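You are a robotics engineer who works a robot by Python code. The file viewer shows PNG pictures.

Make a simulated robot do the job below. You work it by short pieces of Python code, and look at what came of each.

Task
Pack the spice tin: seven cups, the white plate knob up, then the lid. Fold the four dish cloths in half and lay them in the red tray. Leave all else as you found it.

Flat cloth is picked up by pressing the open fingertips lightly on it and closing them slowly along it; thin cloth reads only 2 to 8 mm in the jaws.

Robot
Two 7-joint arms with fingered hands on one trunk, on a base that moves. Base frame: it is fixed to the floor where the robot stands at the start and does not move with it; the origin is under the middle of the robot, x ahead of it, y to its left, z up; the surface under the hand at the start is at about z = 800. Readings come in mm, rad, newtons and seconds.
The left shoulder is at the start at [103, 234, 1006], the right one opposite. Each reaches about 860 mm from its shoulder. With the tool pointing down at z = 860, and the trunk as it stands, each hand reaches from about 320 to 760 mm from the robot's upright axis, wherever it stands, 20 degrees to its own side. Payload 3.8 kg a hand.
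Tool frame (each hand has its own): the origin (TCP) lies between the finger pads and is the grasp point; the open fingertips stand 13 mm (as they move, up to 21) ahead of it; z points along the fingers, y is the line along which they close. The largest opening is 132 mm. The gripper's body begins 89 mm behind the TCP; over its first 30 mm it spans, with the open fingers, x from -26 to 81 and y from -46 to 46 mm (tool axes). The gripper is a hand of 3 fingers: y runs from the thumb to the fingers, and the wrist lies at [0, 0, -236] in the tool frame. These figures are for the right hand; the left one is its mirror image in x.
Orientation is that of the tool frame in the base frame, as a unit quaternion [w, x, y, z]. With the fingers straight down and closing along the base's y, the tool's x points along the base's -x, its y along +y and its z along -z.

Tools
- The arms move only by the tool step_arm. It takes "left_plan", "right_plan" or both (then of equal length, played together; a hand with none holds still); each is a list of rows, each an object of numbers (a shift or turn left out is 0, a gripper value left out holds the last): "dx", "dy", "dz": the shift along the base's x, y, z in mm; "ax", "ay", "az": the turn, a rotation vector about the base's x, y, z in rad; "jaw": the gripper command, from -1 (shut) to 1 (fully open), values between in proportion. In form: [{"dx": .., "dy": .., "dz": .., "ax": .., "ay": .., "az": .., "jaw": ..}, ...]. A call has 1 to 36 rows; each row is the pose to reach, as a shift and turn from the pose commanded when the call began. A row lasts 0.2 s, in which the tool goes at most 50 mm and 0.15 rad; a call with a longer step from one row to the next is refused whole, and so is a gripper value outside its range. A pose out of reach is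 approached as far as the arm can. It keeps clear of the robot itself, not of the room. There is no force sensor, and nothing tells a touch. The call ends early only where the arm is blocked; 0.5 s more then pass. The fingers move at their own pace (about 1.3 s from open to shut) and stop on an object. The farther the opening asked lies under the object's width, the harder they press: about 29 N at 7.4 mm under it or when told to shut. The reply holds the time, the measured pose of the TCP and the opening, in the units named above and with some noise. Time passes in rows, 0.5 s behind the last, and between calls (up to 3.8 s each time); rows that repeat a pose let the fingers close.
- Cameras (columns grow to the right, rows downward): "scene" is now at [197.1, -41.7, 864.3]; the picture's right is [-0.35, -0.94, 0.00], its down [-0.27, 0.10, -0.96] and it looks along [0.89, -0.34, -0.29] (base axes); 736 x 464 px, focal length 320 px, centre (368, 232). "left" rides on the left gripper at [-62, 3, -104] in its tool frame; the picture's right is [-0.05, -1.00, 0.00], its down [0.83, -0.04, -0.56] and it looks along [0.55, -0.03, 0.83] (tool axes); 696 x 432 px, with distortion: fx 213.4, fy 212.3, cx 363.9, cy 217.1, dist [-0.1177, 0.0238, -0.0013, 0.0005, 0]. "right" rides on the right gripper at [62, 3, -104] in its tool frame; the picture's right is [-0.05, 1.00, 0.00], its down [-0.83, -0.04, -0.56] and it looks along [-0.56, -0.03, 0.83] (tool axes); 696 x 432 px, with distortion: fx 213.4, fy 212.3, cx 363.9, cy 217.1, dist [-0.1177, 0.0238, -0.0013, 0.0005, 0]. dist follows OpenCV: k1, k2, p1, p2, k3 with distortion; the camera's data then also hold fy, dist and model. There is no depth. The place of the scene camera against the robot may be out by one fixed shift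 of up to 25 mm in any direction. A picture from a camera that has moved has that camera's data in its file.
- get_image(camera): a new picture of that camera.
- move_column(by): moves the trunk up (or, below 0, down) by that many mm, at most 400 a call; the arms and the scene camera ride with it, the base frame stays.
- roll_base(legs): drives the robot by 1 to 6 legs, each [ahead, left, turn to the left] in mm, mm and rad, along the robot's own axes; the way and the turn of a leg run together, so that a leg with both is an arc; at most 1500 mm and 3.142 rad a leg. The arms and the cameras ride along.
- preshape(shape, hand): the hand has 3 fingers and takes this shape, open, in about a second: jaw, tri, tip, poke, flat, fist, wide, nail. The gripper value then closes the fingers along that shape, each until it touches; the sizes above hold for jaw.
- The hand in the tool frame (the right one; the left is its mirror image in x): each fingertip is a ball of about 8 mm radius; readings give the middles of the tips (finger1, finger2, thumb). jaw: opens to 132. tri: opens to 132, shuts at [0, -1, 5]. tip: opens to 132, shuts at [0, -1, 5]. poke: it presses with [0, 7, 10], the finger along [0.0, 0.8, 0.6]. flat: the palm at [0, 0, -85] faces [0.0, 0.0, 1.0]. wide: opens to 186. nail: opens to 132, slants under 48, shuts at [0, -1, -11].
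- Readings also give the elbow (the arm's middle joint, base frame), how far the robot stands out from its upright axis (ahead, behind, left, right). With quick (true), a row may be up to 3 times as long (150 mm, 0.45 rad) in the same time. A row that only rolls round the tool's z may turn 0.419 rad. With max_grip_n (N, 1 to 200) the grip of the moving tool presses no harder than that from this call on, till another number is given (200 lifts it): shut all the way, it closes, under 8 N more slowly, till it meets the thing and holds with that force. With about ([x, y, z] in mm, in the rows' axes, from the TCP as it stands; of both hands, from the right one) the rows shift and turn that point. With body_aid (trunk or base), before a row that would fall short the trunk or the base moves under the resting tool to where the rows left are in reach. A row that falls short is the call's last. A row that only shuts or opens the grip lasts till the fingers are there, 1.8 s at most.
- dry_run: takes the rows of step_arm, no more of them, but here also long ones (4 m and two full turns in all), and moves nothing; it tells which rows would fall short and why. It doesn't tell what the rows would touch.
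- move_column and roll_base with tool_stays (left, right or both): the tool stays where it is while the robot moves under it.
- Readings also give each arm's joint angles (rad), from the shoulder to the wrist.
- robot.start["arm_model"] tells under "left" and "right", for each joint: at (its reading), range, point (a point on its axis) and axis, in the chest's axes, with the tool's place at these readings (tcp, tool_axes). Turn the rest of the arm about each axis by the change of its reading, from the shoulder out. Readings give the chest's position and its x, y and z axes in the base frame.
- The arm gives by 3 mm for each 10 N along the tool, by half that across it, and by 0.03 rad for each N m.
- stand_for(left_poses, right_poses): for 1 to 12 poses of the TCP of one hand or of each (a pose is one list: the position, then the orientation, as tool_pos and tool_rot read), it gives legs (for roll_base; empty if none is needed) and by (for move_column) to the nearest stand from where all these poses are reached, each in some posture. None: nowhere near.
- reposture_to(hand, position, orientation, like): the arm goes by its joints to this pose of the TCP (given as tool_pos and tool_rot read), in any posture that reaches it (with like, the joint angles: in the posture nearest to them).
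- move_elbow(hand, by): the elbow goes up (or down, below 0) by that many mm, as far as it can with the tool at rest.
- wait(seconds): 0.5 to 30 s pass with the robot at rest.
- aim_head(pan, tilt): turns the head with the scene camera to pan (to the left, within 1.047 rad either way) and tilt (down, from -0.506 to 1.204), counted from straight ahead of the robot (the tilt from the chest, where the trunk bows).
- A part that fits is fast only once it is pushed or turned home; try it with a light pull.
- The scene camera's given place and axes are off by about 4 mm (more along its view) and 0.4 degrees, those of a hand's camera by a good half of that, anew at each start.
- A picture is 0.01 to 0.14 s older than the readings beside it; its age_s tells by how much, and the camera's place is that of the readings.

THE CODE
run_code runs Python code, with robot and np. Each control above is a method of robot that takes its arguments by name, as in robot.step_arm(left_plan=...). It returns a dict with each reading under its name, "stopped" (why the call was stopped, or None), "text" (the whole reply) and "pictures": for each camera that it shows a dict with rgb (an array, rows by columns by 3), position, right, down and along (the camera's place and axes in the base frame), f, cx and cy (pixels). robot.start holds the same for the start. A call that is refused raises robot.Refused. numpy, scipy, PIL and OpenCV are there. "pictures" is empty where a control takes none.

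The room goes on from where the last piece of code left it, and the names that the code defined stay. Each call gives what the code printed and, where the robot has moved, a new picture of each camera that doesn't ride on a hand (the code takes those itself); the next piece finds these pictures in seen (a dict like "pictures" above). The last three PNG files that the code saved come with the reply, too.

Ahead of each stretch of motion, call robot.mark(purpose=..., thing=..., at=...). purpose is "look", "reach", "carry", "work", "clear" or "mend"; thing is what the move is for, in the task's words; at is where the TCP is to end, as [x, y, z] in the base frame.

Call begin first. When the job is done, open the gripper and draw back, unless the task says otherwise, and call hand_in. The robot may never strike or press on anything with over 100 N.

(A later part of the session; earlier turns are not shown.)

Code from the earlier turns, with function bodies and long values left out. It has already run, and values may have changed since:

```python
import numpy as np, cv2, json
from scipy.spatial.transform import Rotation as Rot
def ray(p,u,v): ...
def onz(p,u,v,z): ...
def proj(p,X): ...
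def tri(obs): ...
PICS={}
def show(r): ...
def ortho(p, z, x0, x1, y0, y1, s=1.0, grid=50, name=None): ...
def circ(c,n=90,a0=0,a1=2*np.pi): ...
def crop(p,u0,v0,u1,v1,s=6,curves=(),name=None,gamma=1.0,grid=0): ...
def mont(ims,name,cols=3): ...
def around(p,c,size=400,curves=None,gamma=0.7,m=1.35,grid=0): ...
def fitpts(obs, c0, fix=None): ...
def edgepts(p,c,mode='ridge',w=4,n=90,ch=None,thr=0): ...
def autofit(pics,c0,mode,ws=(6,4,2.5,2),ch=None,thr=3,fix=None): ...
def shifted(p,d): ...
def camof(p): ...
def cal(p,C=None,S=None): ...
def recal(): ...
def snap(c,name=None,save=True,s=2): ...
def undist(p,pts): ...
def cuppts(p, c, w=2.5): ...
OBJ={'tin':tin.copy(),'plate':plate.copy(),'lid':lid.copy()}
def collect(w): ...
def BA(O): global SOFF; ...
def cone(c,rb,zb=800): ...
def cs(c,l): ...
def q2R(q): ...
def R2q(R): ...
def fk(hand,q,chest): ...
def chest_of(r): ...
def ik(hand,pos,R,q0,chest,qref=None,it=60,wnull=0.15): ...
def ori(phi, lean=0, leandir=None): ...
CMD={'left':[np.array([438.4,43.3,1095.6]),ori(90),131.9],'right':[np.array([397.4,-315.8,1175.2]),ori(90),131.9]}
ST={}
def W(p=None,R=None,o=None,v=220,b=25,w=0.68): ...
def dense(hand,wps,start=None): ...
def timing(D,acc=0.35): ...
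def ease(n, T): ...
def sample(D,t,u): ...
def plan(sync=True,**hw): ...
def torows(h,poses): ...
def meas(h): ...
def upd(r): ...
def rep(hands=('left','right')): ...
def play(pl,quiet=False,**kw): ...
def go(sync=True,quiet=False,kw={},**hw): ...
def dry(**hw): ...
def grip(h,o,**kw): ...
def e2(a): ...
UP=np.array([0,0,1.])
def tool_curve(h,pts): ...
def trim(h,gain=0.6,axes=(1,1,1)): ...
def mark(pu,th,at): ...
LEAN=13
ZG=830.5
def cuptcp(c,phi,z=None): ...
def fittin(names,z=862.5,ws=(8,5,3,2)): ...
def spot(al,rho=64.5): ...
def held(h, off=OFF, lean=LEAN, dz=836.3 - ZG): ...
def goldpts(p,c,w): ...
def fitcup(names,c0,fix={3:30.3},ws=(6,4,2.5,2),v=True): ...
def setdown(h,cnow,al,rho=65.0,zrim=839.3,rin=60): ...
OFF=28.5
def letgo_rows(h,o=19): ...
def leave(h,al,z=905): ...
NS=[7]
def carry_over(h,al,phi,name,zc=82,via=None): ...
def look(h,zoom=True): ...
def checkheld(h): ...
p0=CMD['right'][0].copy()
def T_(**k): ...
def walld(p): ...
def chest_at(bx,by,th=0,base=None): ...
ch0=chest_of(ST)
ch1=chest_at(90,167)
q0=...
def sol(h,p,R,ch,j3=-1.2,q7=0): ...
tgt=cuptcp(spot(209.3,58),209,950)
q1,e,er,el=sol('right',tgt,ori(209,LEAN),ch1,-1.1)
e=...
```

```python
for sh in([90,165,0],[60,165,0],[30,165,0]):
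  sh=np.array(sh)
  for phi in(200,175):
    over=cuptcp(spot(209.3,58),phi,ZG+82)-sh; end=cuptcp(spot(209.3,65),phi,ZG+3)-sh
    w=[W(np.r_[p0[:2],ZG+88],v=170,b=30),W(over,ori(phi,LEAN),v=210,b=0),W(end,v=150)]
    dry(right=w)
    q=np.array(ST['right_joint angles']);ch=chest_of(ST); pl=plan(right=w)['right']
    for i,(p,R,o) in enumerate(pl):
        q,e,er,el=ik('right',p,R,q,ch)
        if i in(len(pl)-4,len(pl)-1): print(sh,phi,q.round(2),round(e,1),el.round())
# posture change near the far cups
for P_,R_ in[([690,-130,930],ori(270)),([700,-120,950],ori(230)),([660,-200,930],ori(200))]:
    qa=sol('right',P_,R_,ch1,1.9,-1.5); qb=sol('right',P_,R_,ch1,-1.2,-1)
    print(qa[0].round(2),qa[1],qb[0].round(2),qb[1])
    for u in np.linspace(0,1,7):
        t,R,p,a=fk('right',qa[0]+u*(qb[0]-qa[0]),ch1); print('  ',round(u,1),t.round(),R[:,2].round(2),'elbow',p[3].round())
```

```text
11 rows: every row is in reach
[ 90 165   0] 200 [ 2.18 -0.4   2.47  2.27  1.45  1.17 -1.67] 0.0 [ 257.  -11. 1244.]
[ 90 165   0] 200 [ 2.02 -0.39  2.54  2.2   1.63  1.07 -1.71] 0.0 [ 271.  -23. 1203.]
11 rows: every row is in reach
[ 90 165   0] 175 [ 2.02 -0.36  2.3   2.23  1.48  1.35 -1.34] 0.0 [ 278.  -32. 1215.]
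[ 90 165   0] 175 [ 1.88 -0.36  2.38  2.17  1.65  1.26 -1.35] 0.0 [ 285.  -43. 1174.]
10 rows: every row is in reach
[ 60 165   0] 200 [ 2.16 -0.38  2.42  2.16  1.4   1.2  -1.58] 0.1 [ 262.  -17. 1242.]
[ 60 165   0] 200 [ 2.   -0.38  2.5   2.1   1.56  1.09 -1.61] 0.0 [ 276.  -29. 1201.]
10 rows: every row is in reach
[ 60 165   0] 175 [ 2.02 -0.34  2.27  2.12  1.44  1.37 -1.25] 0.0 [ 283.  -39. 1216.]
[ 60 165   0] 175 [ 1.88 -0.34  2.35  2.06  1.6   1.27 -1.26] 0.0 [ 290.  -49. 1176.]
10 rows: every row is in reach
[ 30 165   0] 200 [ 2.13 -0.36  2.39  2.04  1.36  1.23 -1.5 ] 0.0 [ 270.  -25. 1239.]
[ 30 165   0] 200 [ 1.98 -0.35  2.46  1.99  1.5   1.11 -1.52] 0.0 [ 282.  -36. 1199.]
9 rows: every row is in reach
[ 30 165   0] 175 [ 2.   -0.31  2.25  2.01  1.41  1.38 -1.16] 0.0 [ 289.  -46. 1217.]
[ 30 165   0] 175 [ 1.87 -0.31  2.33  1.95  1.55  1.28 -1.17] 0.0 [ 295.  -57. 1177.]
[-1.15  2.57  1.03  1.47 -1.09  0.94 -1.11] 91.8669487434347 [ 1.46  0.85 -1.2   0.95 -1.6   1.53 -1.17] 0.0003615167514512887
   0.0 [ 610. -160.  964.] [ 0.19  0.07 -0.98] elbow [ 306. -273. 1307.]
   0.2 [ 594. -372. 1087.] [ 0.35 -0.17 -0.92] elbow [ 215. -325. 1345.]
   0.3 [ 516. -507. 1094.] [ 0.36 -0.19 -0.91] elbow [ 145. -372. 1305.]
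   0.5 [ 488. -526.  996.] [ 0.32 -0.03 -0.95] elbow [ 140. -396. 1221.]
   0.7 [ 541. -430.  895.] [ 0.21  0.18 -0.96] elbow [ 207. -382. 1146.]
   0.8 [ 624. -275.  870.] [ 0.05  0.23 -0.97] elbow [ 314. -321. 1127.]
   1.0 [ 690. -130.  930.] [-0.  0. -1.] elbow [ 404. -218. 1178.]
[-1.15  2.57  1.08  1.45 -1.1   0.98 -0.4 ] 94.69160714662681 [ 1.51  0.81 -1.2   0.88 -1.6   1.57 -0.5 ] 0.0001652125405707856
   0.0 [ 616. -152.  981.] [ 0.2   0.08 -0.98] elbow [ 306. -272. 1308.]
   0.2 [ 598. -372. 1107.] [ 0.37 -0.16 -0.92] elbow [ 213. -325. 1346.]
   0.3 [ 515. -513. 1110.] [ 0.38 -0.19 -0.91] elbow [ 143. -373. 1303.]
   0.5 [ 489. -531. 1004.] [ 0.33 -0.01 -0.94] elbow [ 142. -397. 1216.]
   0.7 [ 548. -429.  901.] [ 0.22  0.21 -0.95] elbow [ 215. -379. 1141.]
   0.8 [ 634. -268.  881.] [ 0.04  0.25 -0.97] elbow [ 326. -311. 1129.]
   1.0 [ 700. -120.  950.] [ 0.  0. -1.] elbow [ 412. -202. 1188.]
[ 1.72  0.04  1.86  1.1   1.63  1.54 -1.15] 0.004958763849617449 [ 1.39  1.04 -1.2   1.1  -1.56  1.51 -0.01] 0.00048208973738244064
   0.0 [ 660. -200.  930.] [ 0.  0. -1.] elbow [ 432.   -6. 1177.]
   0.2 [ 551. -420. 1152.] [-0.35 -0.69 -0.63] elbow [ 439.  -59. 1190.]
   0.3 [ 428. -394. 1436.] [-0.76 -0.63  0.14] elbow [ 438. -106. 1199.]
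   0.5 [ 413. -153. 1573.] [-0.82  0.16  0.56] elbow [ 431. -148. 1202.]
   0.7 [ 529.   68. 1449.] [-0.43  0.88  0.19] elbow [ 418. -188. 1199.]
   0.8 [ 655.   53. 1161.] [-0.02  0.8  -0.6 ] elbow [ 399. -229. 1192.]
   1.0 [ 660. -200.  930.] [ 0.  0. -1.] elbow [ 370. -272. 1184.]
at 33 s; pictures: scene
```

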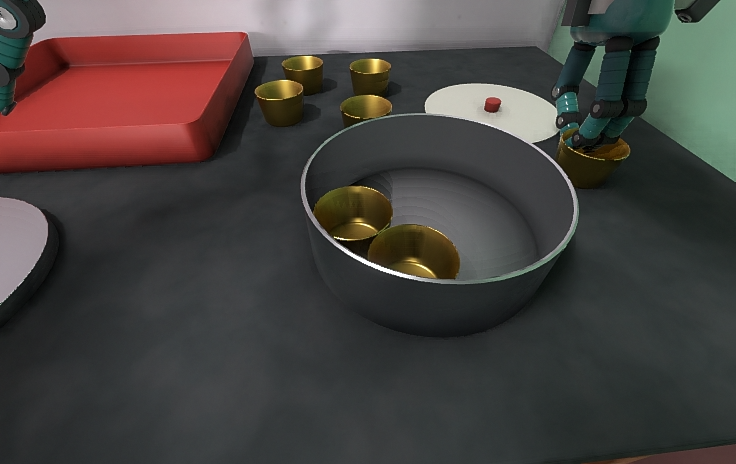

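```python
def follow(h,q,ch,poses,label=None):
    out=[]
    for p,R in poses:
        t,Rt,_,_=fk(h,q,ch); R0=Rot.from_matrix(Rt); rv=(R0.inv()*R).as_rotvec()
        for u in np.linspace(0,1,9)[1:]:
            q,e,er,el=ik(h,t+u*(np.array(p)-t),R0*Rot.from_rotvec(u*rv),q,ch,it=25)
        out.append((q,e,el)); print(label or '',np.round(p),q.round(2),round(e,1),el.round())
    return q
for bx,by in[(80,185)]:
    ch1=chest_at(bx,by); q=q0.copy()
    seq=[('c',209,185,None),('d',269,220,200),('e',329,-20,60),('g',29,35,60),('f',None,60,20)]
    for k,al,phi,pphi in seq:
        ps=[]
        if pphi is not None: ps+=[(cuptcp(OBJ[k],pphi,900),ori(pphi,LEAN)),(cuptcp(OBJ[k],pphi),ori(pphi,LEAN))]
        s=spot(al) if al is not None else spot(0,0)
        ps+=[(cuptcp(s,phi,912),ori(phi,LEAN)),(cuptcp(s,phi,833),ori(phi,LEAN))]
        q=follow('right',q,ch1,ps,k)
    q=follow('right',q,ch1,[([599,-297,812],ori(90)),([394,-114,900],ori(90)),([394,-114,850],ori(90))],'plate')
```

```text
c [ 366. -142.  912.] [ 2.04 -0.34  2.27  2.21  1.44  1.32 -1.5 ] 0.0 [ 362.  145. 1221.]
c [ 366. -142.  833.] [ 1.88 -0.34  2.37  2.13  1.62  1.22 -1.49] 0.2 [ 368.  135. 1175.]
d [602. -98. 900.] [ 1.86 -0.12  2.17  1.16  1.26  1.45 -0.97] 0.0 [ 404.   73. 1198.]
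d [602. -98. 830.] [ 1.74 -0.12  2.2   1.07  1.3   1.36 -0.92] 0.1 [ 407.   60. 1159.]
d [ 415. -160.  912.] [ 2.05 -0.34  2.28  2.09  1.41  1.2  -1.97] 0.0 [ 361.  146. 1224.]
d [ 415. -160.  833.] [ 1.9  -0.34  2.36  2.01  1.57  1.09 -1.96] 0.1 [ 368.  136. 1180.]
e [ 690. -171.  900.] [1.75 0.23 2.2  0.89 1.57 1.38 1.31] 0.0 [ 430.  -43. 1195.]
e [ 690. -171.  830.] [1.62 0.24 2.23 0.77 1.61 1.28 1.33] 0.1 [ 427.  -59. 1152.]
e [ 422. -137.  912.] [ 2.2  -0.31  2.47  2.38  1.94  1.11  1.8 ] 0.0 [ 348.  154. 1261.]
e [ 422. -137.  833.] [ 2.   -0.33  2.56  2.29  2.19  1.06  1.74] 0.2 [ 363.  145. 1204.]
g [638. -34. 900.] [ 1.97 -0.18  2.3   1.4   1.65  1.31  1.24] 0.0 [ 391.  100. 1220.]
g [638. -34. 830.] [ 1.84 -0.18  2.33  1.32  1.72  1.21  1.23] 0.1 [ 396.   89. 1182.]
g [427. -99. 912.] [ 2.14 -0.31  2.4   2.34  1.88  1.35  0.9 ] 0.0 [ 355.  149. 1248.]
g [427. -99. 833.] [ 1.96 -0.32  2.5   2.25  2.1   1.29  0.85] 0.2 [ 367.  138. 1196.]
f [717. -60. 900.] [ 1.88 -0.05  2.28  1.05  1.53  1.15  2.14] 0.1 [ 411.   55. 1209.]
f [717. -60. 830.] [ 1.75 -0.04  2.3   0.95  1.57  1.05  2.16] 0.1 [ 414.   41. 1167.]
f [ 380. -138.  912.] [ 2.08 -0.1   2.36  2.37  1.75  1.39  0.26] 0.0 [ 392.   87. 1261.]
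f [ 380. -138.  833.] [ 1.9  -0.1   2.49  2.28  1.98  1.33  0.21] 0.2 [ 404.   74. 1205.]
plate [ 599 -297  812] [1.57 0.27 2.16 1.03 1.54 1.25 0.56] 0.1 [ 425.  -73. 1142.]
plate [ 394 -114  900] [ 2.18 -0.33  2.46  2.31  1.69  1.18  0.06] 0.0 [ 348.  157. 1253.]
plate [ 394 -114  850] [ 2.06 -0.34  2.52  2.26  1.83  1.13  0.03] 0.1 [ 357.  150. 1221.]
at 33 s; pictures: none, as the robot has not moved
```

```python
mark('carry','third cup',cuptcp(spot(209.3),185,ZG+3))
go(right=[W(np.r_[p0[:2],ZG+88],v=170)],quiet=True)
def roll(legs,**kw):
    b0=np.array(ST['robot x, y, heading']); r=robot.roll_base(legs=legs,**kw); upd(r)
    b1=np.array(ST['robot x, y, heading'])
    for h in CMD:
        p,R=meas(h); dth=(R*CMD[h][1].inv()).as_rotvec()[2]
        CMD[h][0]=np.r_[p[:2],CMD[h][0][2]+0.5*(p[2]-CMD[h][0][2])]; CMD[h][1]=Rot.from_rotvec([0,0,dth])*CMD[h][1]
    rep(); 
    if r['stopped']: print(r['text'])
    return r
roll([[80,183,0]])
r=robot.aim_head(pan=-0.8,tilt=0.72); upd(r); rep()
a,s=look('right'); 
t=fittin([a],ws=(12,8,5,3,2)); t2=fittin([s],ws=(12,8,5,3,2))
crop(PICS[a],0,0,696,432,2,[circ(OBJ[k]) for k in('tin','d','e','f','g','plate')],name='a');crop(PICS[s],0,0,736,464,2,[circ(OBJ[k]) for k in('tin','d','e','f','g','plate')],name='b');
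```

```text
left pos [531.2 347.7 941.8] err [0.  0.  0.9] rerr [ 0.002 -0.004 -0.   ] open 23.7 elbow [397.5, 559.2, 1194.8] q [1.518, 0.867, -1.306, 1.756, -1.663, 1.698, -0.368] tips [[-12.2, 20.3, 5.3], [12.6, 19.8, 6.1], [0.7, -21.1, 4.1]]
right pos [ 541.7 -135.5  918. ] err [ 0.   0.  -0.2] rerr [0.    0.001 0.   ] open 4.3 elbow [398.7, 74.8, 1213.8] q [1.908, -0.124, 2.164, 1.473, 1.332, 1.503, -0.756] tips [[12.0, 9.3, 4.8], [-11.8, 10.1, 5.1], [0.2, -9.0, 3.0]]
t 37.0 stopped None out [571.0, 280.0, 446.0, 407.0] chest [62.2, 178.2, 1182.4] base [79.6, 179.7, -0.001]
left pos [531.6 348.9 939.7] err [ 0.4  1.2 -1.2] rerr [ 0.002 -0.004 -0.   ] open 23.7 elbow [397.5, 559.2, 1194.8] q [1.518, 0.867, -1.306, 1.756, -1.663, 1.698, -0.368] tips [[-12.2, 20.3, 5.3], [12.6, 19.8, 6.1], [0.7, -21.1, 4.1]]
right pos [ 542.5 -136.5  918. ] err [ 0.8 -1.  -0.2] rerr [0.    0.001 0.   ] open 4.3 elbow [400.4, 75.4, 1213.7] q [1.908, -0.124, 2.164, 1.473, 1.332, 1.503, -0.754] tips [[12.0, 9.3, 4.8], [-11.8, 10.1, 5.1], [0.2, -9.0, 3.0]]
t 38.3 stopped None out [572.0, 280.0, 446.0, 407.0] chest [64.0, 179.8, 1182.7] base [79.9, 180.1, -0.001]
tin ['R11'] [ 390.8 -113.9  862.5   99.6] 0.18 [55]
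tin ['S11'] [ 392.7 -113.9  862.5   98.8] 0.16 [68]
at 38 s; pictures: scene, a.png, b.png
```

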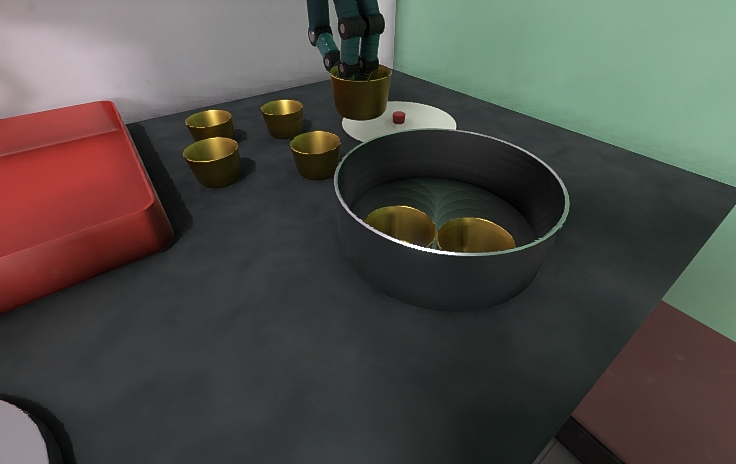

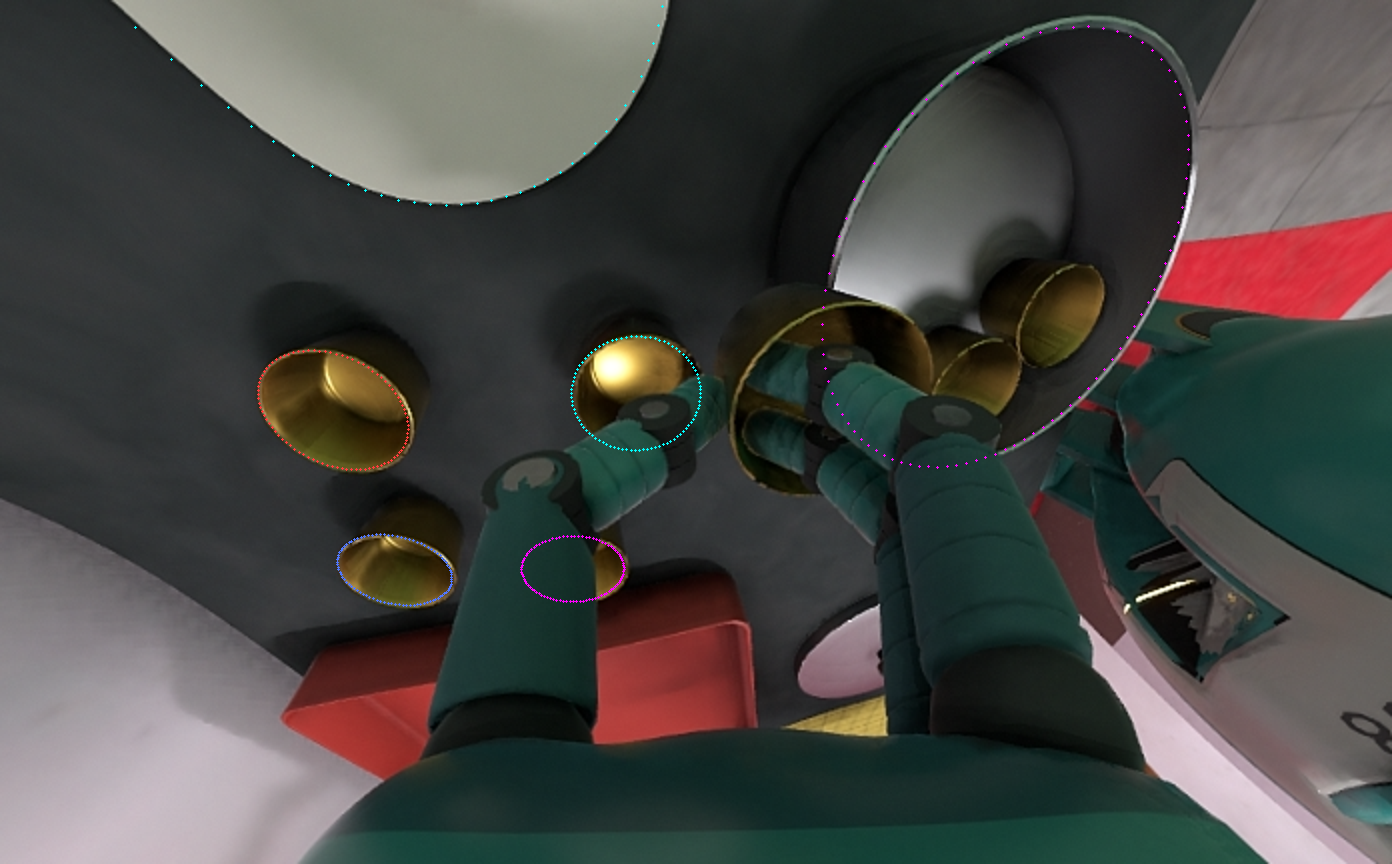

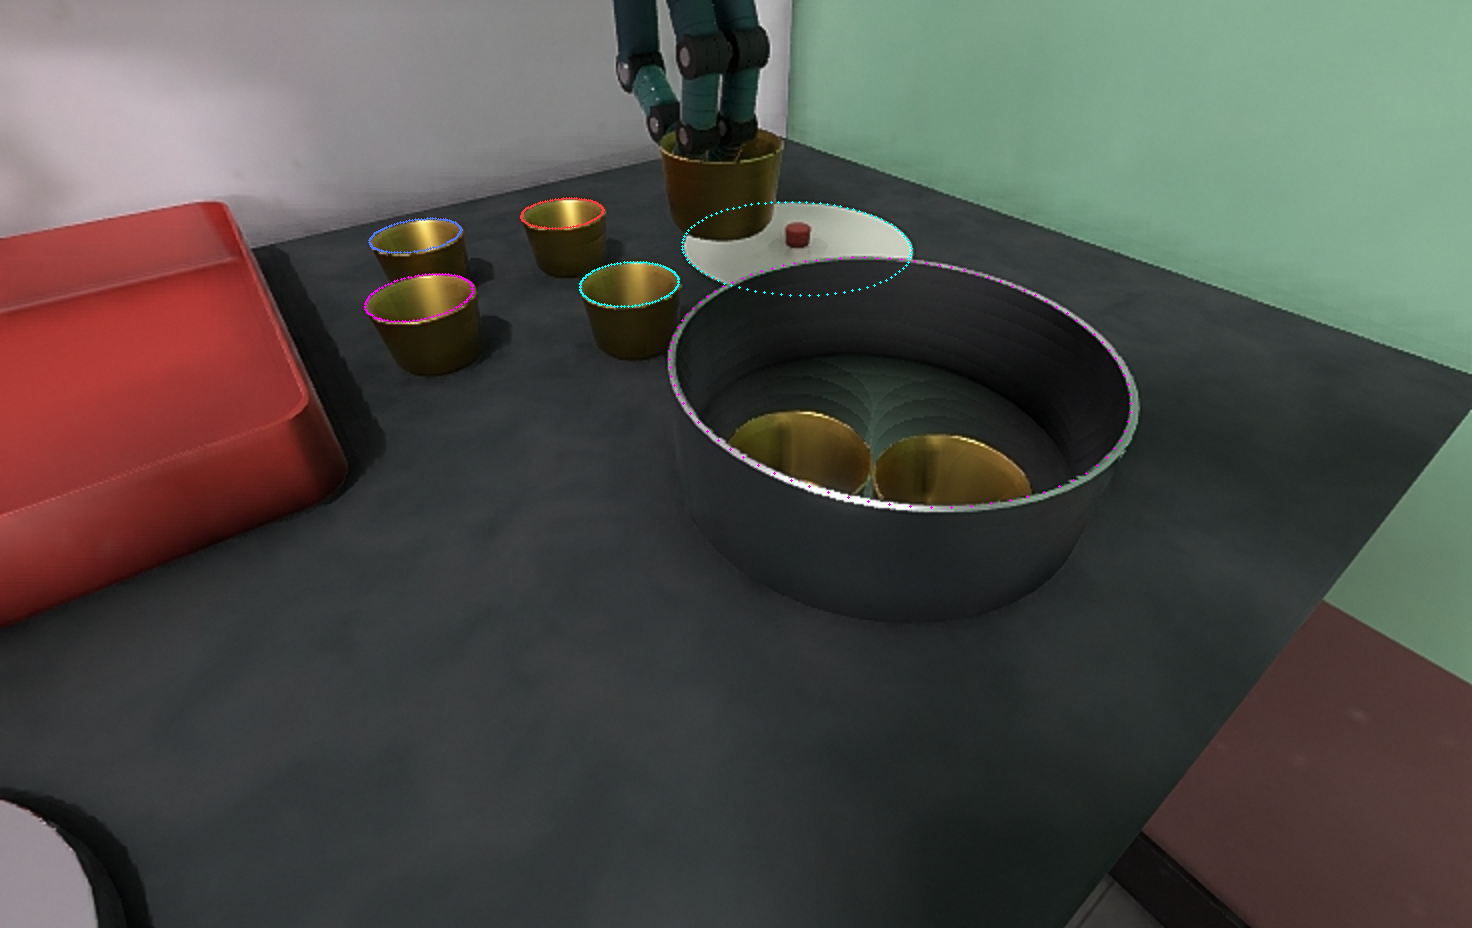

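```python
trim('right',0.5)
over=cuptcp(spot(209.3,58),185,ZG+82)
w=[W(over,ori(185,LEAN),v=210)]; dry(right=w); go(right=w)
c=checkheld('right')
def ring(names,als):
    out=[]
    for al in als:
        try:
            k=fitcup(names,np.r_[spot(al,64.5)[:2],839.5,30.7],fix={2:839.5,3:30.7},ws=(4,2.5,2),v=False); d=k[:2]-OBJ['tin'][:2]
            print('ring',al,k[:2].round(1),'rho %.1f al %.1f'%(np.hypot(*d),np.degrees(np.arctan2(d[1],d[0]))%360)); out.append(k)
        except Exception as ex: print('ring',al,'not seen')
    return out
ring(['S%d'%NS[0]],[89,149]);
```

```text
5 rows: every row is in reach
right pos [ 371.4 -140.4  909.4] err [-0.3 -0.9 -3.1] rerr [-0.001  0.003  0.004] open 3.5 elbow [359.3, 145.8, 1214.0] q [2.025, -0.36, 2.255, 2.199, 1.443, 1.344, -1.48] tips [[12.0, 9.3, 4.8], [-11.8, 10.1, 5.1], [0.1, -9.3, 3.3]]
t 39.8 stopped None out [538.0, 280.0, 446.0, 406.0] chest [65.1, 179.8, 1182.3] base [79.9, 180.1, -0.001]
cup ['R12', 'S12'] [ 343.3 -141.   917.8   30.8] d [ 0.3  2.   2.6 -0. ] 0.26 [36, 28]
tin ['R12'] [ 391.9 -114.3  862.5   99.2] 0.18 [55]
tin ['S12'] [ 392.7 -113.8  862.5   98.7] 0.14 [56]
cup ['R12'] [ 343.2 -141.   917.8   30.8] d [-0.1 -0.   0.   0. ] 0.16 [36]
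rho 57.5 al -151.6
ring 89 [392.8 -50.7] rho 62.9 al 91.0
ring 149 [338.4 -80.2] rho 64.7 al 149.0
at 40 s; pictures: scene, a.png
```

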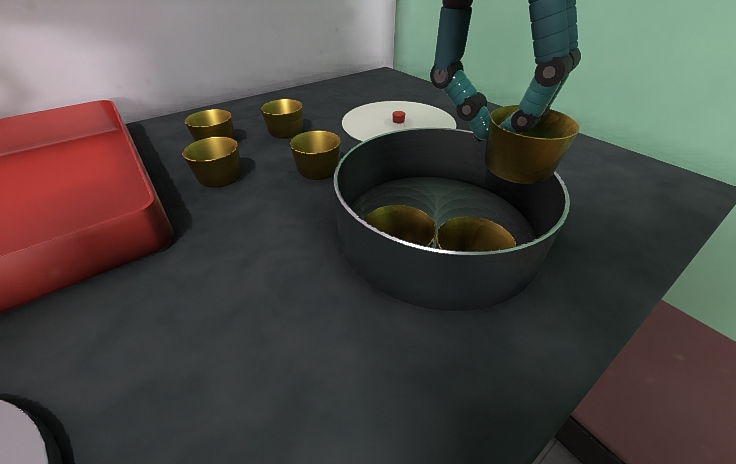

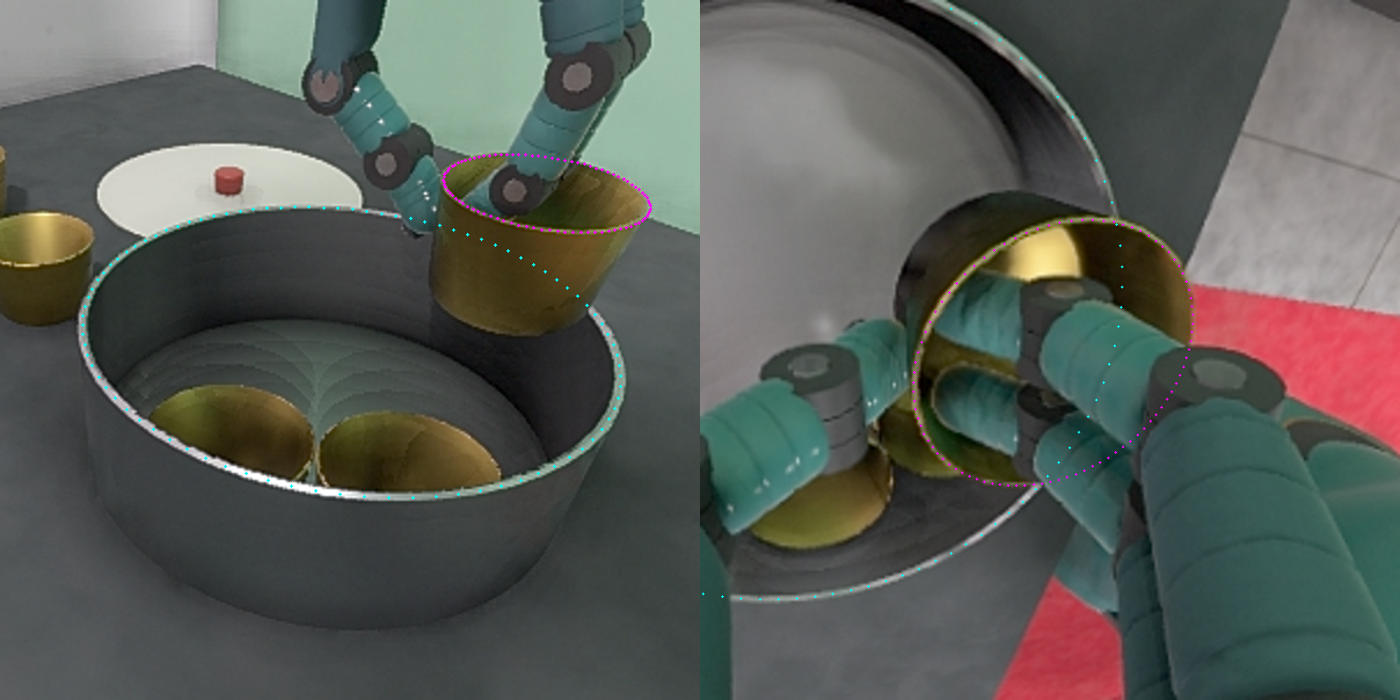

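```python
OBJ['tin'][:2]=[392.4,-114.0]
setdown('right',c,208.3,rho=64.8,zrim=840)
mark('clear','third cup',CMD['right'][0]+UP*70)
grip('right',19,quiet=True)
def pick(h,k,phi,name,al,zt=897):
    g=cuptcp(OBJ[k],phi); Rg=ori(phi,LEAN)
    mark('reach',name,g)
    w=leave(h,al)+[W(np.r_[g[:2],zt],Rg,24,v=230,b=30),W(g+UP*15,v=150,b=0),W(g,v=80)]
    dry(**{h:w}); go(**{h:w}); grip(h,0,max_grip_n=12)
for k in 'defg':
    kk=fitcup(['R11','S11'] if k!='g' else ['S11'],OBJ[k],fix={2:836.3,3:30.6},ws=(3,2)); OBJ[k][:2]=(OBJ[k][:2]+2*kk[:2])/3
pick('right','d',205,'fourth cup',185)
a,s=look('right'); fittin([s]); ring([s],[89,149,209]);
crop(PICS[a],0,0,696,432,2,[circ(held('right',OFF))],name='b');
```

```text
right pos [ 364.  -143.   833.7] err [ 0.3  0.2 -1. ] rerr [-0.001  0.006  0.003] open 3.5 elbow [367.6, 137.0, 1170.1] q [1.871, -0.365, 2.353, 2.142, 1.627, 1.239, -1.494] tips [[12.0, 9.3, 4.8], [-12.0, 9.0, 5.2], [0.1, -9.3, 3.3]]
t 41.3 stopped None out [538.0, 280.0, 446.0, 408.0] chest [64.6, 179.8, 1182.8] base [79.9, 180.1, -0.001]
cup ['R11', 'S11'] [ 573.6 -106.8  836.3   30.6] d [-2.   0.5  0.   0.4] 1.39 [14, 21]
cup ['R11', 'S11'] [ 702.4 -146.   836.3   30.6] d [-1.8  0.4  0.   0.4] 1.28 [46, 14]
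cup ['R11', 'S11'] [741.4 -50.9 836.3  30.6] d [-2.4 -0.5  0.   0.4] 1.33 [52, 18]
cup ['S11'] [648.5 -10.8 836.3  30.6] d [-3.9 -1.5  0.   0.4] 0.96 [25]
11 rows: every row is in reach
right pos [599.7 -93.5 827.7] err [-0.4  1.4 -2.8] rerr [-0.     0.001  0.003] open 24.0 elbow [401.5, 68.6, 1153.6] q [1.724, -0.168, 2.159, 1.107, 1.333, 1.358, -1.009] tips [[11.8, 19.9, 5.0], [-12.0, 19.7, 5.6], [0.0, -21.1, 3.6]]
t 45.1 stopped None out [623.0, 280.0, 446.0, 346.0] chest [64.9, 180.4, 1182.5] base [79.9, 180.1, -0.001]
right pos [599.7 -93.5 827.8] err [-0.4  1.4 -2.7] rerr [ 0.    -0.002  0.003] open 3.8 elbow [401.5, 68.6, 1153.6] q [1.726, -0.168, 2.159, 1.11, 1.333, 1.356, -1.011] tips [[11.9, 9.0, 5.3], [-12.5, 9.5, 4.7], [0.9, -10.4, 3.7]]
t 46.5 stopped None out [623.0, 280.0, 446.0, 346.0] chest [65.1, 180.4, 1182.5] base [79.9, 180.1, -0.001]
tin ['S13'] [ 392.7 -114.   862.5   98.7] 0.18 [69]
ring 89 [392.6 -50.6] rho 63.4 al 89.8
ring 149 [338.1 -80.1] rho 64.0 al 148.1
ring 209 [ 336.2 -145.1] rho 64.2 al 209.0
at 47 s; pictures: scene, b.png
```

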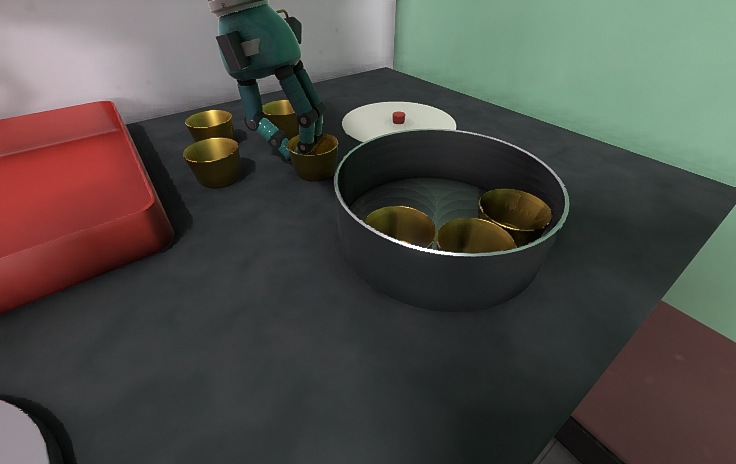

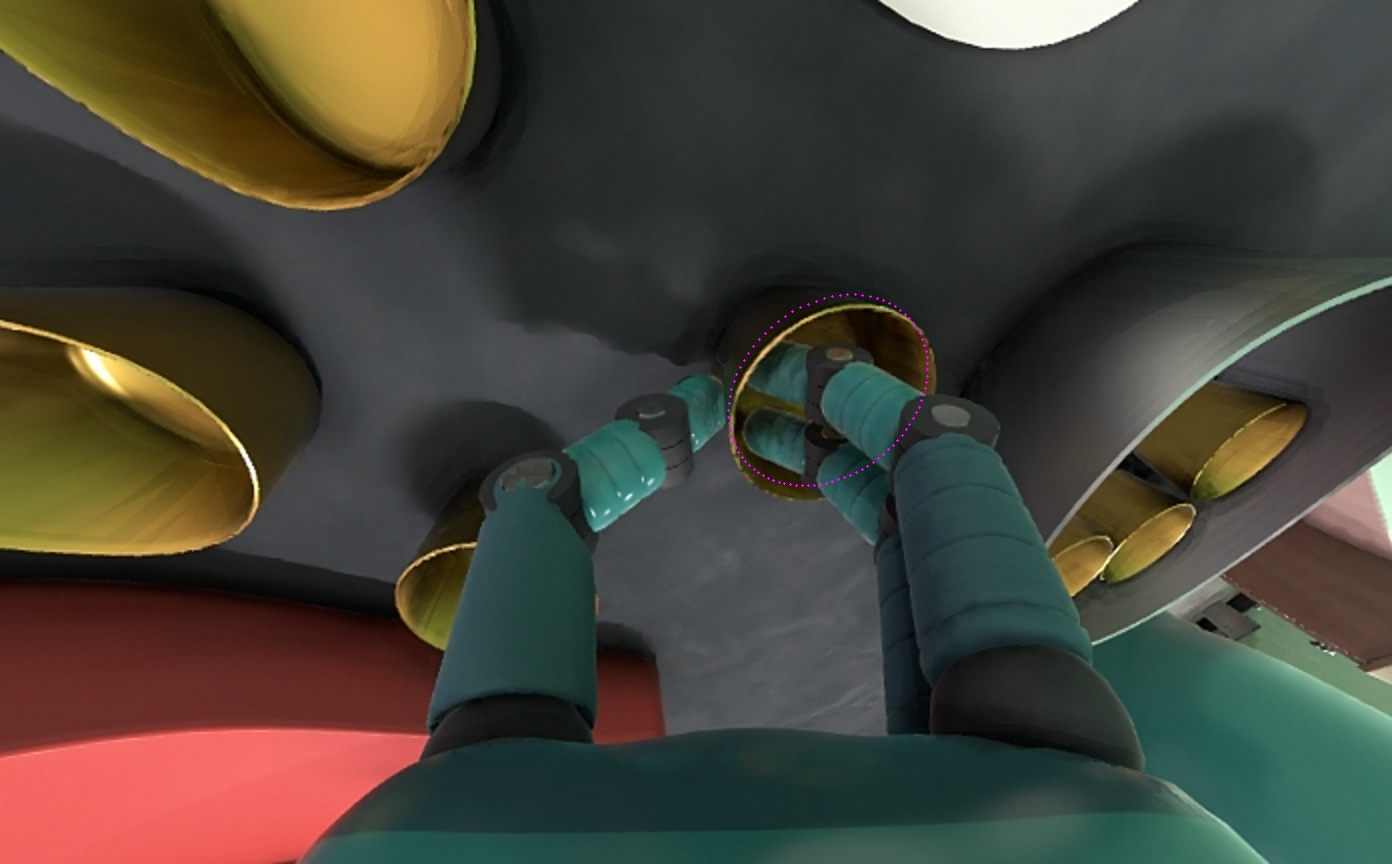

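```python
CMD['right'][0]=CMD['right'][0]+[-0.2,0.4,-2.2]
carry_over('right',269,225,'fourth cup'); c=checkheld('right')
```

```text
8 rows: every row is in reach
right pos [ 412.3 -151.4  915.4] err [0.8 0.4 2.9] rerr [-0.     0.002  0.   ] open 3.6 elbow [349.4, 156.7, 1214.6] q [2.047, -0.403, 2.26, 2.124, 1.445, 1.225, -2.046] tips [[11.9, 9.0, 5.3], [-11.9, 9.2, 5.3], [0.9, -10.4, 3.7]]
t 48.7 stopped None out [538.0, 280.0, 446.0, 383.0] chest [65.3, 180.4, 1182.3] base [79.9, 180.1, -0.001]
cup ['R14', 'S14'] [ 392.4 -169.5  922.3   30.8] d [ 0.2  2.1  1.1 -0. ] 0.37 [41, 21]
tin ['R14'] [ 394.4 -115.1  862.5   98.9] 0.21 [59]
tin ['S14'] [ 392.6 -113.9  862.5   98.7] 0.15 [59]
cup ['R14'] [ 392.4 -169.4  922.3   30.8] d [ 0.1  0.1 -0.  -0. ] 0.31 [41]
rho 55.5 al -90.0
at 49 s; pictures: scene, a.png
```

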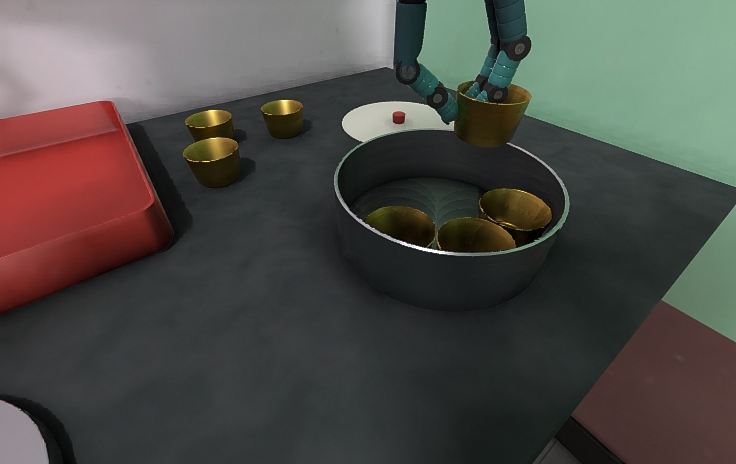

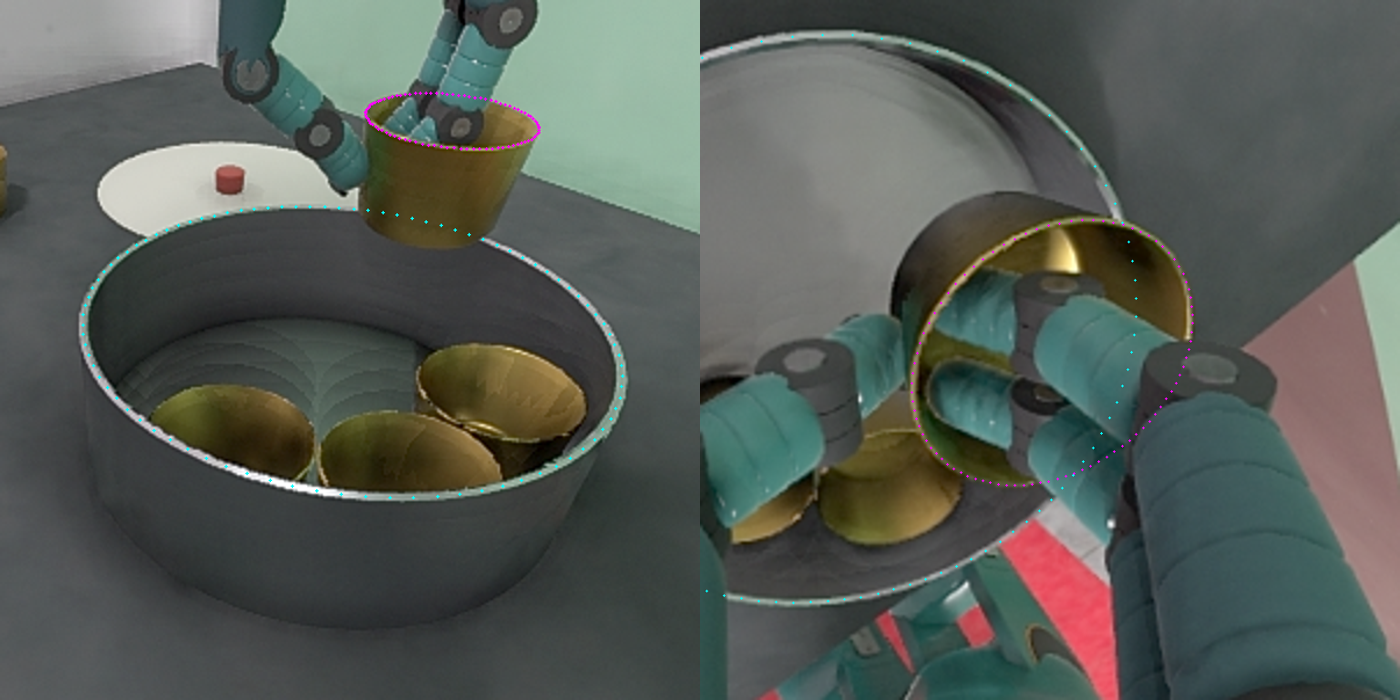

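```python
OBJ['tin'][:2]=[393.3,-114.4]
setdown('right',c,268.7,rho=64.8,zrim=841.8)
mark('clear','fourth cup',CMD['right'][0]+UP*70)
grip('right',19,quiet=True)
pick('right','g',90,'fifth cup',225,zt=900)
a,s=look('right'); fittin([s]); OBJ['tin'][:2]=[392.7,-114]; ring([s],[89,149,209,269]);
crop(PICS[a],0,0,696,432,2,[circ(held('right',OFF))],name='b');
```

```text
right pos [ 411.6 -162.9  833.7] err [ 0.6 -1.4  1.7] rerr [-0.002  0.004 -0.002] open 3.6 elbow [362.7, 139.8, 1169.4] q [1.88, -0.377, 2.335, 2.037, 1.607, 1.105, -2.056] tips [[11.9, 9.0, 5.3], [-11.9, 9.2, 5.3], [0.9, -10.4, 3.7]]
t 50.1 stopped None out [538.0, 280.0, 446.0, 394.0] chest [65.3, 180.4, 1182.3] base [79.9, 180.1, -0.001]
23 rows: every row is in reach
right pos [649.9 -38.2 832.1] err [0.1 0.6 1.6] rerr [-0.001  0.     0.   ] open 23.5 elbow [408.9, 55.0, 1158.6] q [1.73, -0.108, 2.187, 1.08, 1.681, 1.375, 0.878] tips [[12.2, 20.0, 5.8], [-12.0, 20.0, 5.1], [0.0, -21.0, 3.5]]
t 56.4 stopped None out [622.0, 280.0, 446.0, 330.0] chest [65.6, 180.4, 1182.1] base [79.9, 180.1, -0.001]
right pos [649.7 -38.2 832.1] err [-0.1  0.6  1.6] rerr [-0.002  0.002  0.   ] open 2.3 elbow [408.9, 55.0, 1158.6] q [1.731, -0.11, 2.187, 1.082, 1.679, 1.375, 0.876] tips [[11.7, 9.4, 4.4], [-12.2, 8.7, 5.1], [-0.6, -10.5, 4.2]]
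t 57.8 stopped None out [622.0, 280.0, 446.0, 329.0] chest [65.7, 180.4, 1182.1] base [79.9, 180.1, -0.001]
tin ['S15'] [ 392.7 -113.9  862.5   98.7] 0.16 [71]
ring 89 [392.7 -50.6] rho 63.4 al 90.0
ring 149 [337.3 -79.9] rho 65.0 al 148.3
ring 209 [ 336.1 -145.2] rho 64.7 al 208.8
ring 269 [ 392.4 -180.3] rho 66.3 al 269.7
at 58 s; pictures: scene, b.png
```

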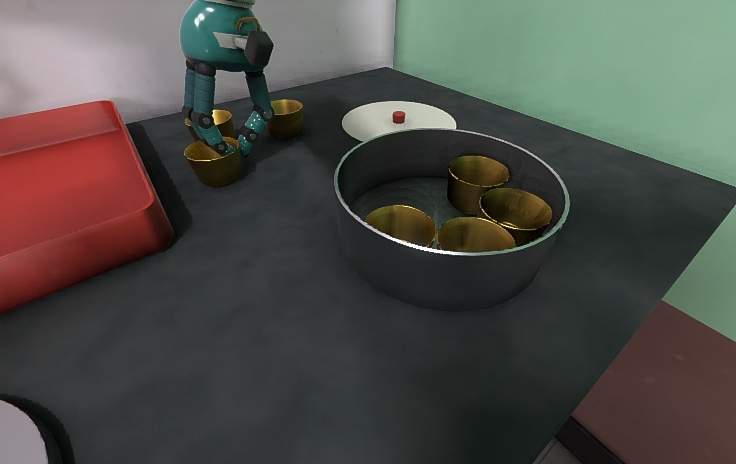

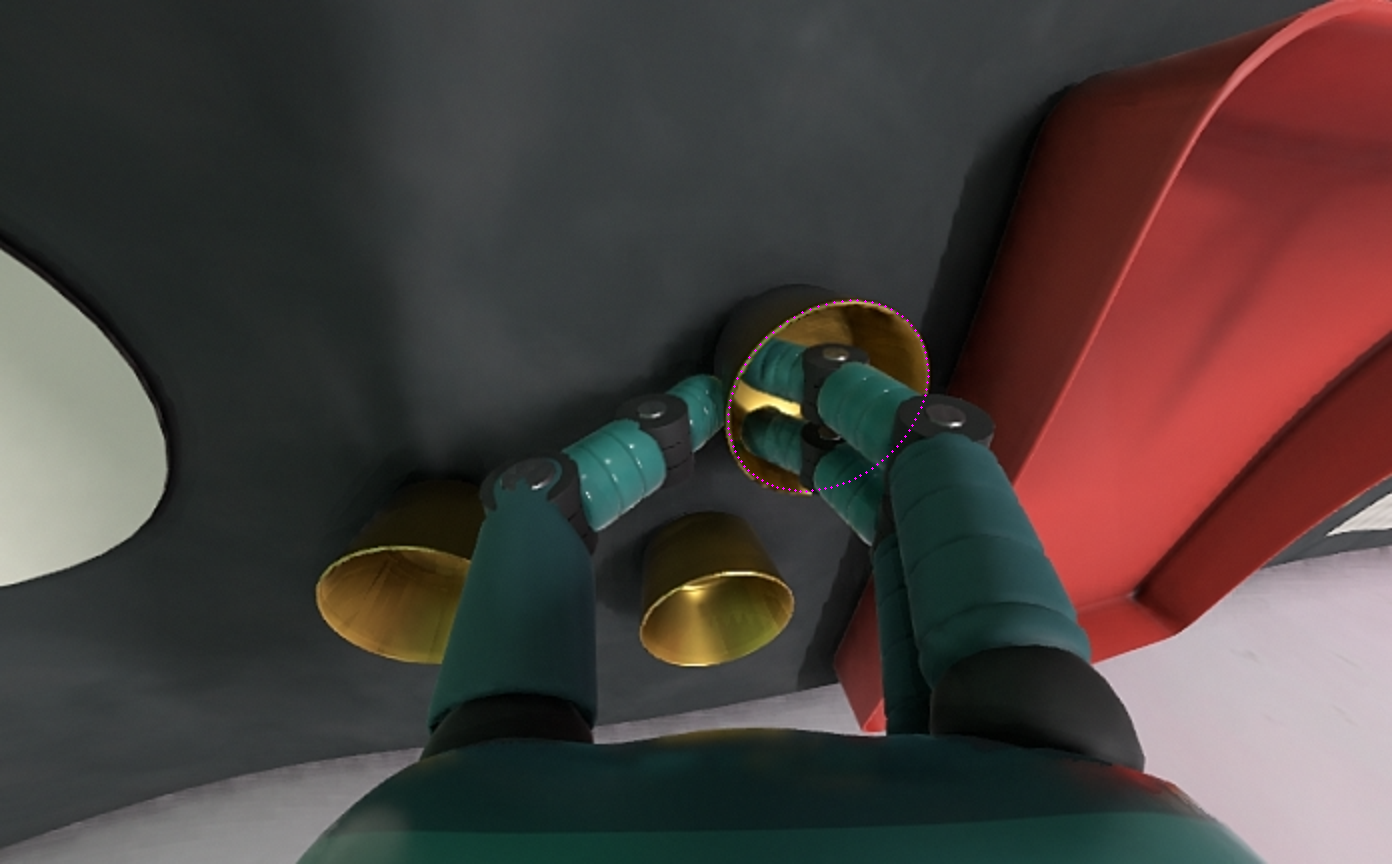

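```python
for k in 'ef':
    kk=fitcup(['R15'],OBJ[k],fix={2:836.3,3:30.6},ws=(4,3,2)); OBJ[k][:2]=(OBJ[k][:2]+kk[:2])/2
CMD['right'][0]=CMD['right'][0]+[0,0,1.2]
carry_over('right',30,70,'fifth cup'); c=checkheld('right')
```

```text
cup ['R15'] [ 703.8 -145.1  836.3   30.6] d [0.8 0.9 0.  0.4] 0.22 [22]
cup ['R15'] [743.5 -48.4 836.3  30.6] d [1.2 2.3 0.  0.4] 0.42 [43]
9 rows: every row is in reach
right pos [ 432.3 -111.   912.2] err [-0.9  0.8 -0.3] rerr [ 0.002  0.004 -0.005] open 2.1 elbow [376.1, 129.1, 1216.2] q [1.981, -0.291, 2.222, 2.211, 1.761, 1.55, 0.38] tips [[11.7, 9.4, 4.4], [-12.2, 8.7, 5.1], [-0.6, -10.5, 4.2]]
t 60.2 stopped None out [538.0, 280.0, 446.0, 385.0] chest [65.3, 180.4, 1182.3] base [79.9, 180.1, -0.001]
cup ['R16', 'S16'] [441.9 -83.9 916.8  30.8] d [-0.3  0.4 -1.2 -0. ] 0.43 [30, 34]
tin ['R16'] [ 394.1 -113.6  862.5   99. ] 0.18 [27]
tin ['S16'] [ 392.8 -113.8  862.5   98.8] 0.15 [65]
cup ['R16'] [442.5 -83.6 916.8  30.8] d [0.6 0.2 0.  0. ] 0.16 [28]
rho 57.7 al 31.5
at 60 s; pictures: scene, a.png
```

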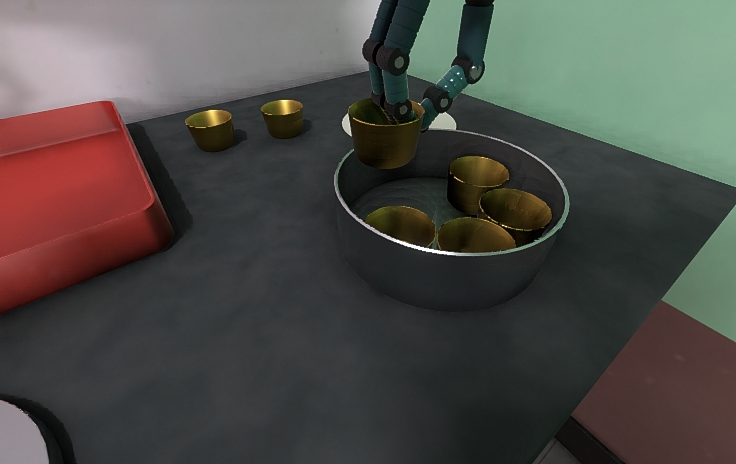

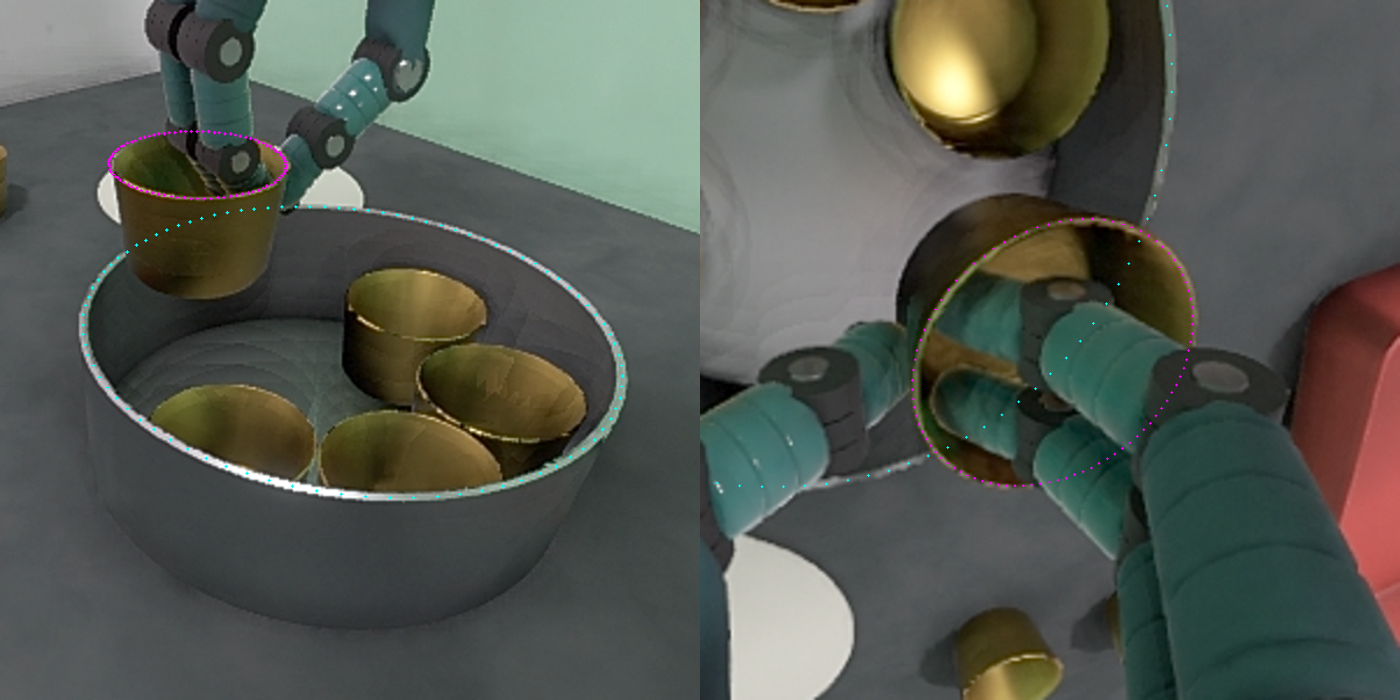

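```python
OBJ['tin'][:2]=[393.1,-113.9]
setdown('right',c,29.8,rho=64.8,zrim=840.3)
mark('clear','fifth cup',CMD['right'][0]+UP*70)
grip('right',19,quiet=True)
pick('right','f',15,'sixth cup',70,zt=900)
a,s=look('right'); fittin([s]); OBJ['tin'][:2]=[392.7,-114]; ring([s],[29,89,149,209,269]);
crop(PICS[a],0,0,696,432,2,[circ(held('right',OFF))],name='b');
```

```text
right pos [ 440.9 -110.9  837.8] err [ 0.3 -1.3  1.8] rerr [ 0.002  0.006 -0.004] open 2.1 elbow [379.1, 114.8, 1175.0] q [1.841, -0.291, 2.32, 2.098, 1.93, 1.447, 0.391] tips [[11.7, 9.4, 4.4], [-12.2, 8.7, 5.1], [-0.6, -10.5, 4.2]]
t 61.7 stopped None out [538.0, 280.0, 446.0, 385.0] chest [65.0, 180.3, 1182.5] base [79.9, 180.1, -0.001]
13 rows: every row is in reach
right pos [716.1 -57.3 832.1] err [ 0.8 -0.4  1.6] rerr [-0.002  0.001  0.002] open 23.1 elbow [406.6, 53.1, 1150.8] q [1.702, -0.112, 2.14, 0.976, 1.686, 1.107, 2.26] tips [[12.3, 20.0, 5.5], [-11.6, 20.0, 5.3], [0.3, -21.0, 4.4]]
t 66.0 stopped None out [689.0, 280.0, 446.0, 321.0] chest [65.3, 180.4, 1182.2] base [79.9, 180.1, -0.001]
right pos [716.9 -57.2 830.4] err [ 1.6 -0.3 -0.1] rerr [-0.002  0.001  0.002] open 3.2 elbow [407.3, 53.6, 1151.9] q [1.7, -0.112, 2.14, 0.976, 1.686, 1.105, 2.26] tips [[12.2, 8.4, 4.8], [-11.9, 7.9, 5.0], [-0.1, -10.2, 4.7]]
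t 67.4 stopped None out [682.0, 280.0, 446.0, 321.0] chest [65.4, 180.4, 1182.2] base [79.9, 180.1, -0.001]
tin ['S17'] [ 392.6 -113.9  862.5   98.7] 0.17 [68]
ring 29 [450.9 -85.6] rho 64.7 al 26.0
ring 89 [392.7 -50.6] rho 63.4 al 90.0
ring 149 [337.3 -79.9] rho 65.1 al 148.4
ring 209 [ 336.  -145.1] rho 64.7 al 208.7
ring 269 [ 392.5 -180.2] rho 66.2 al 269.8
at 67 s; pictures: scene, b.png
```

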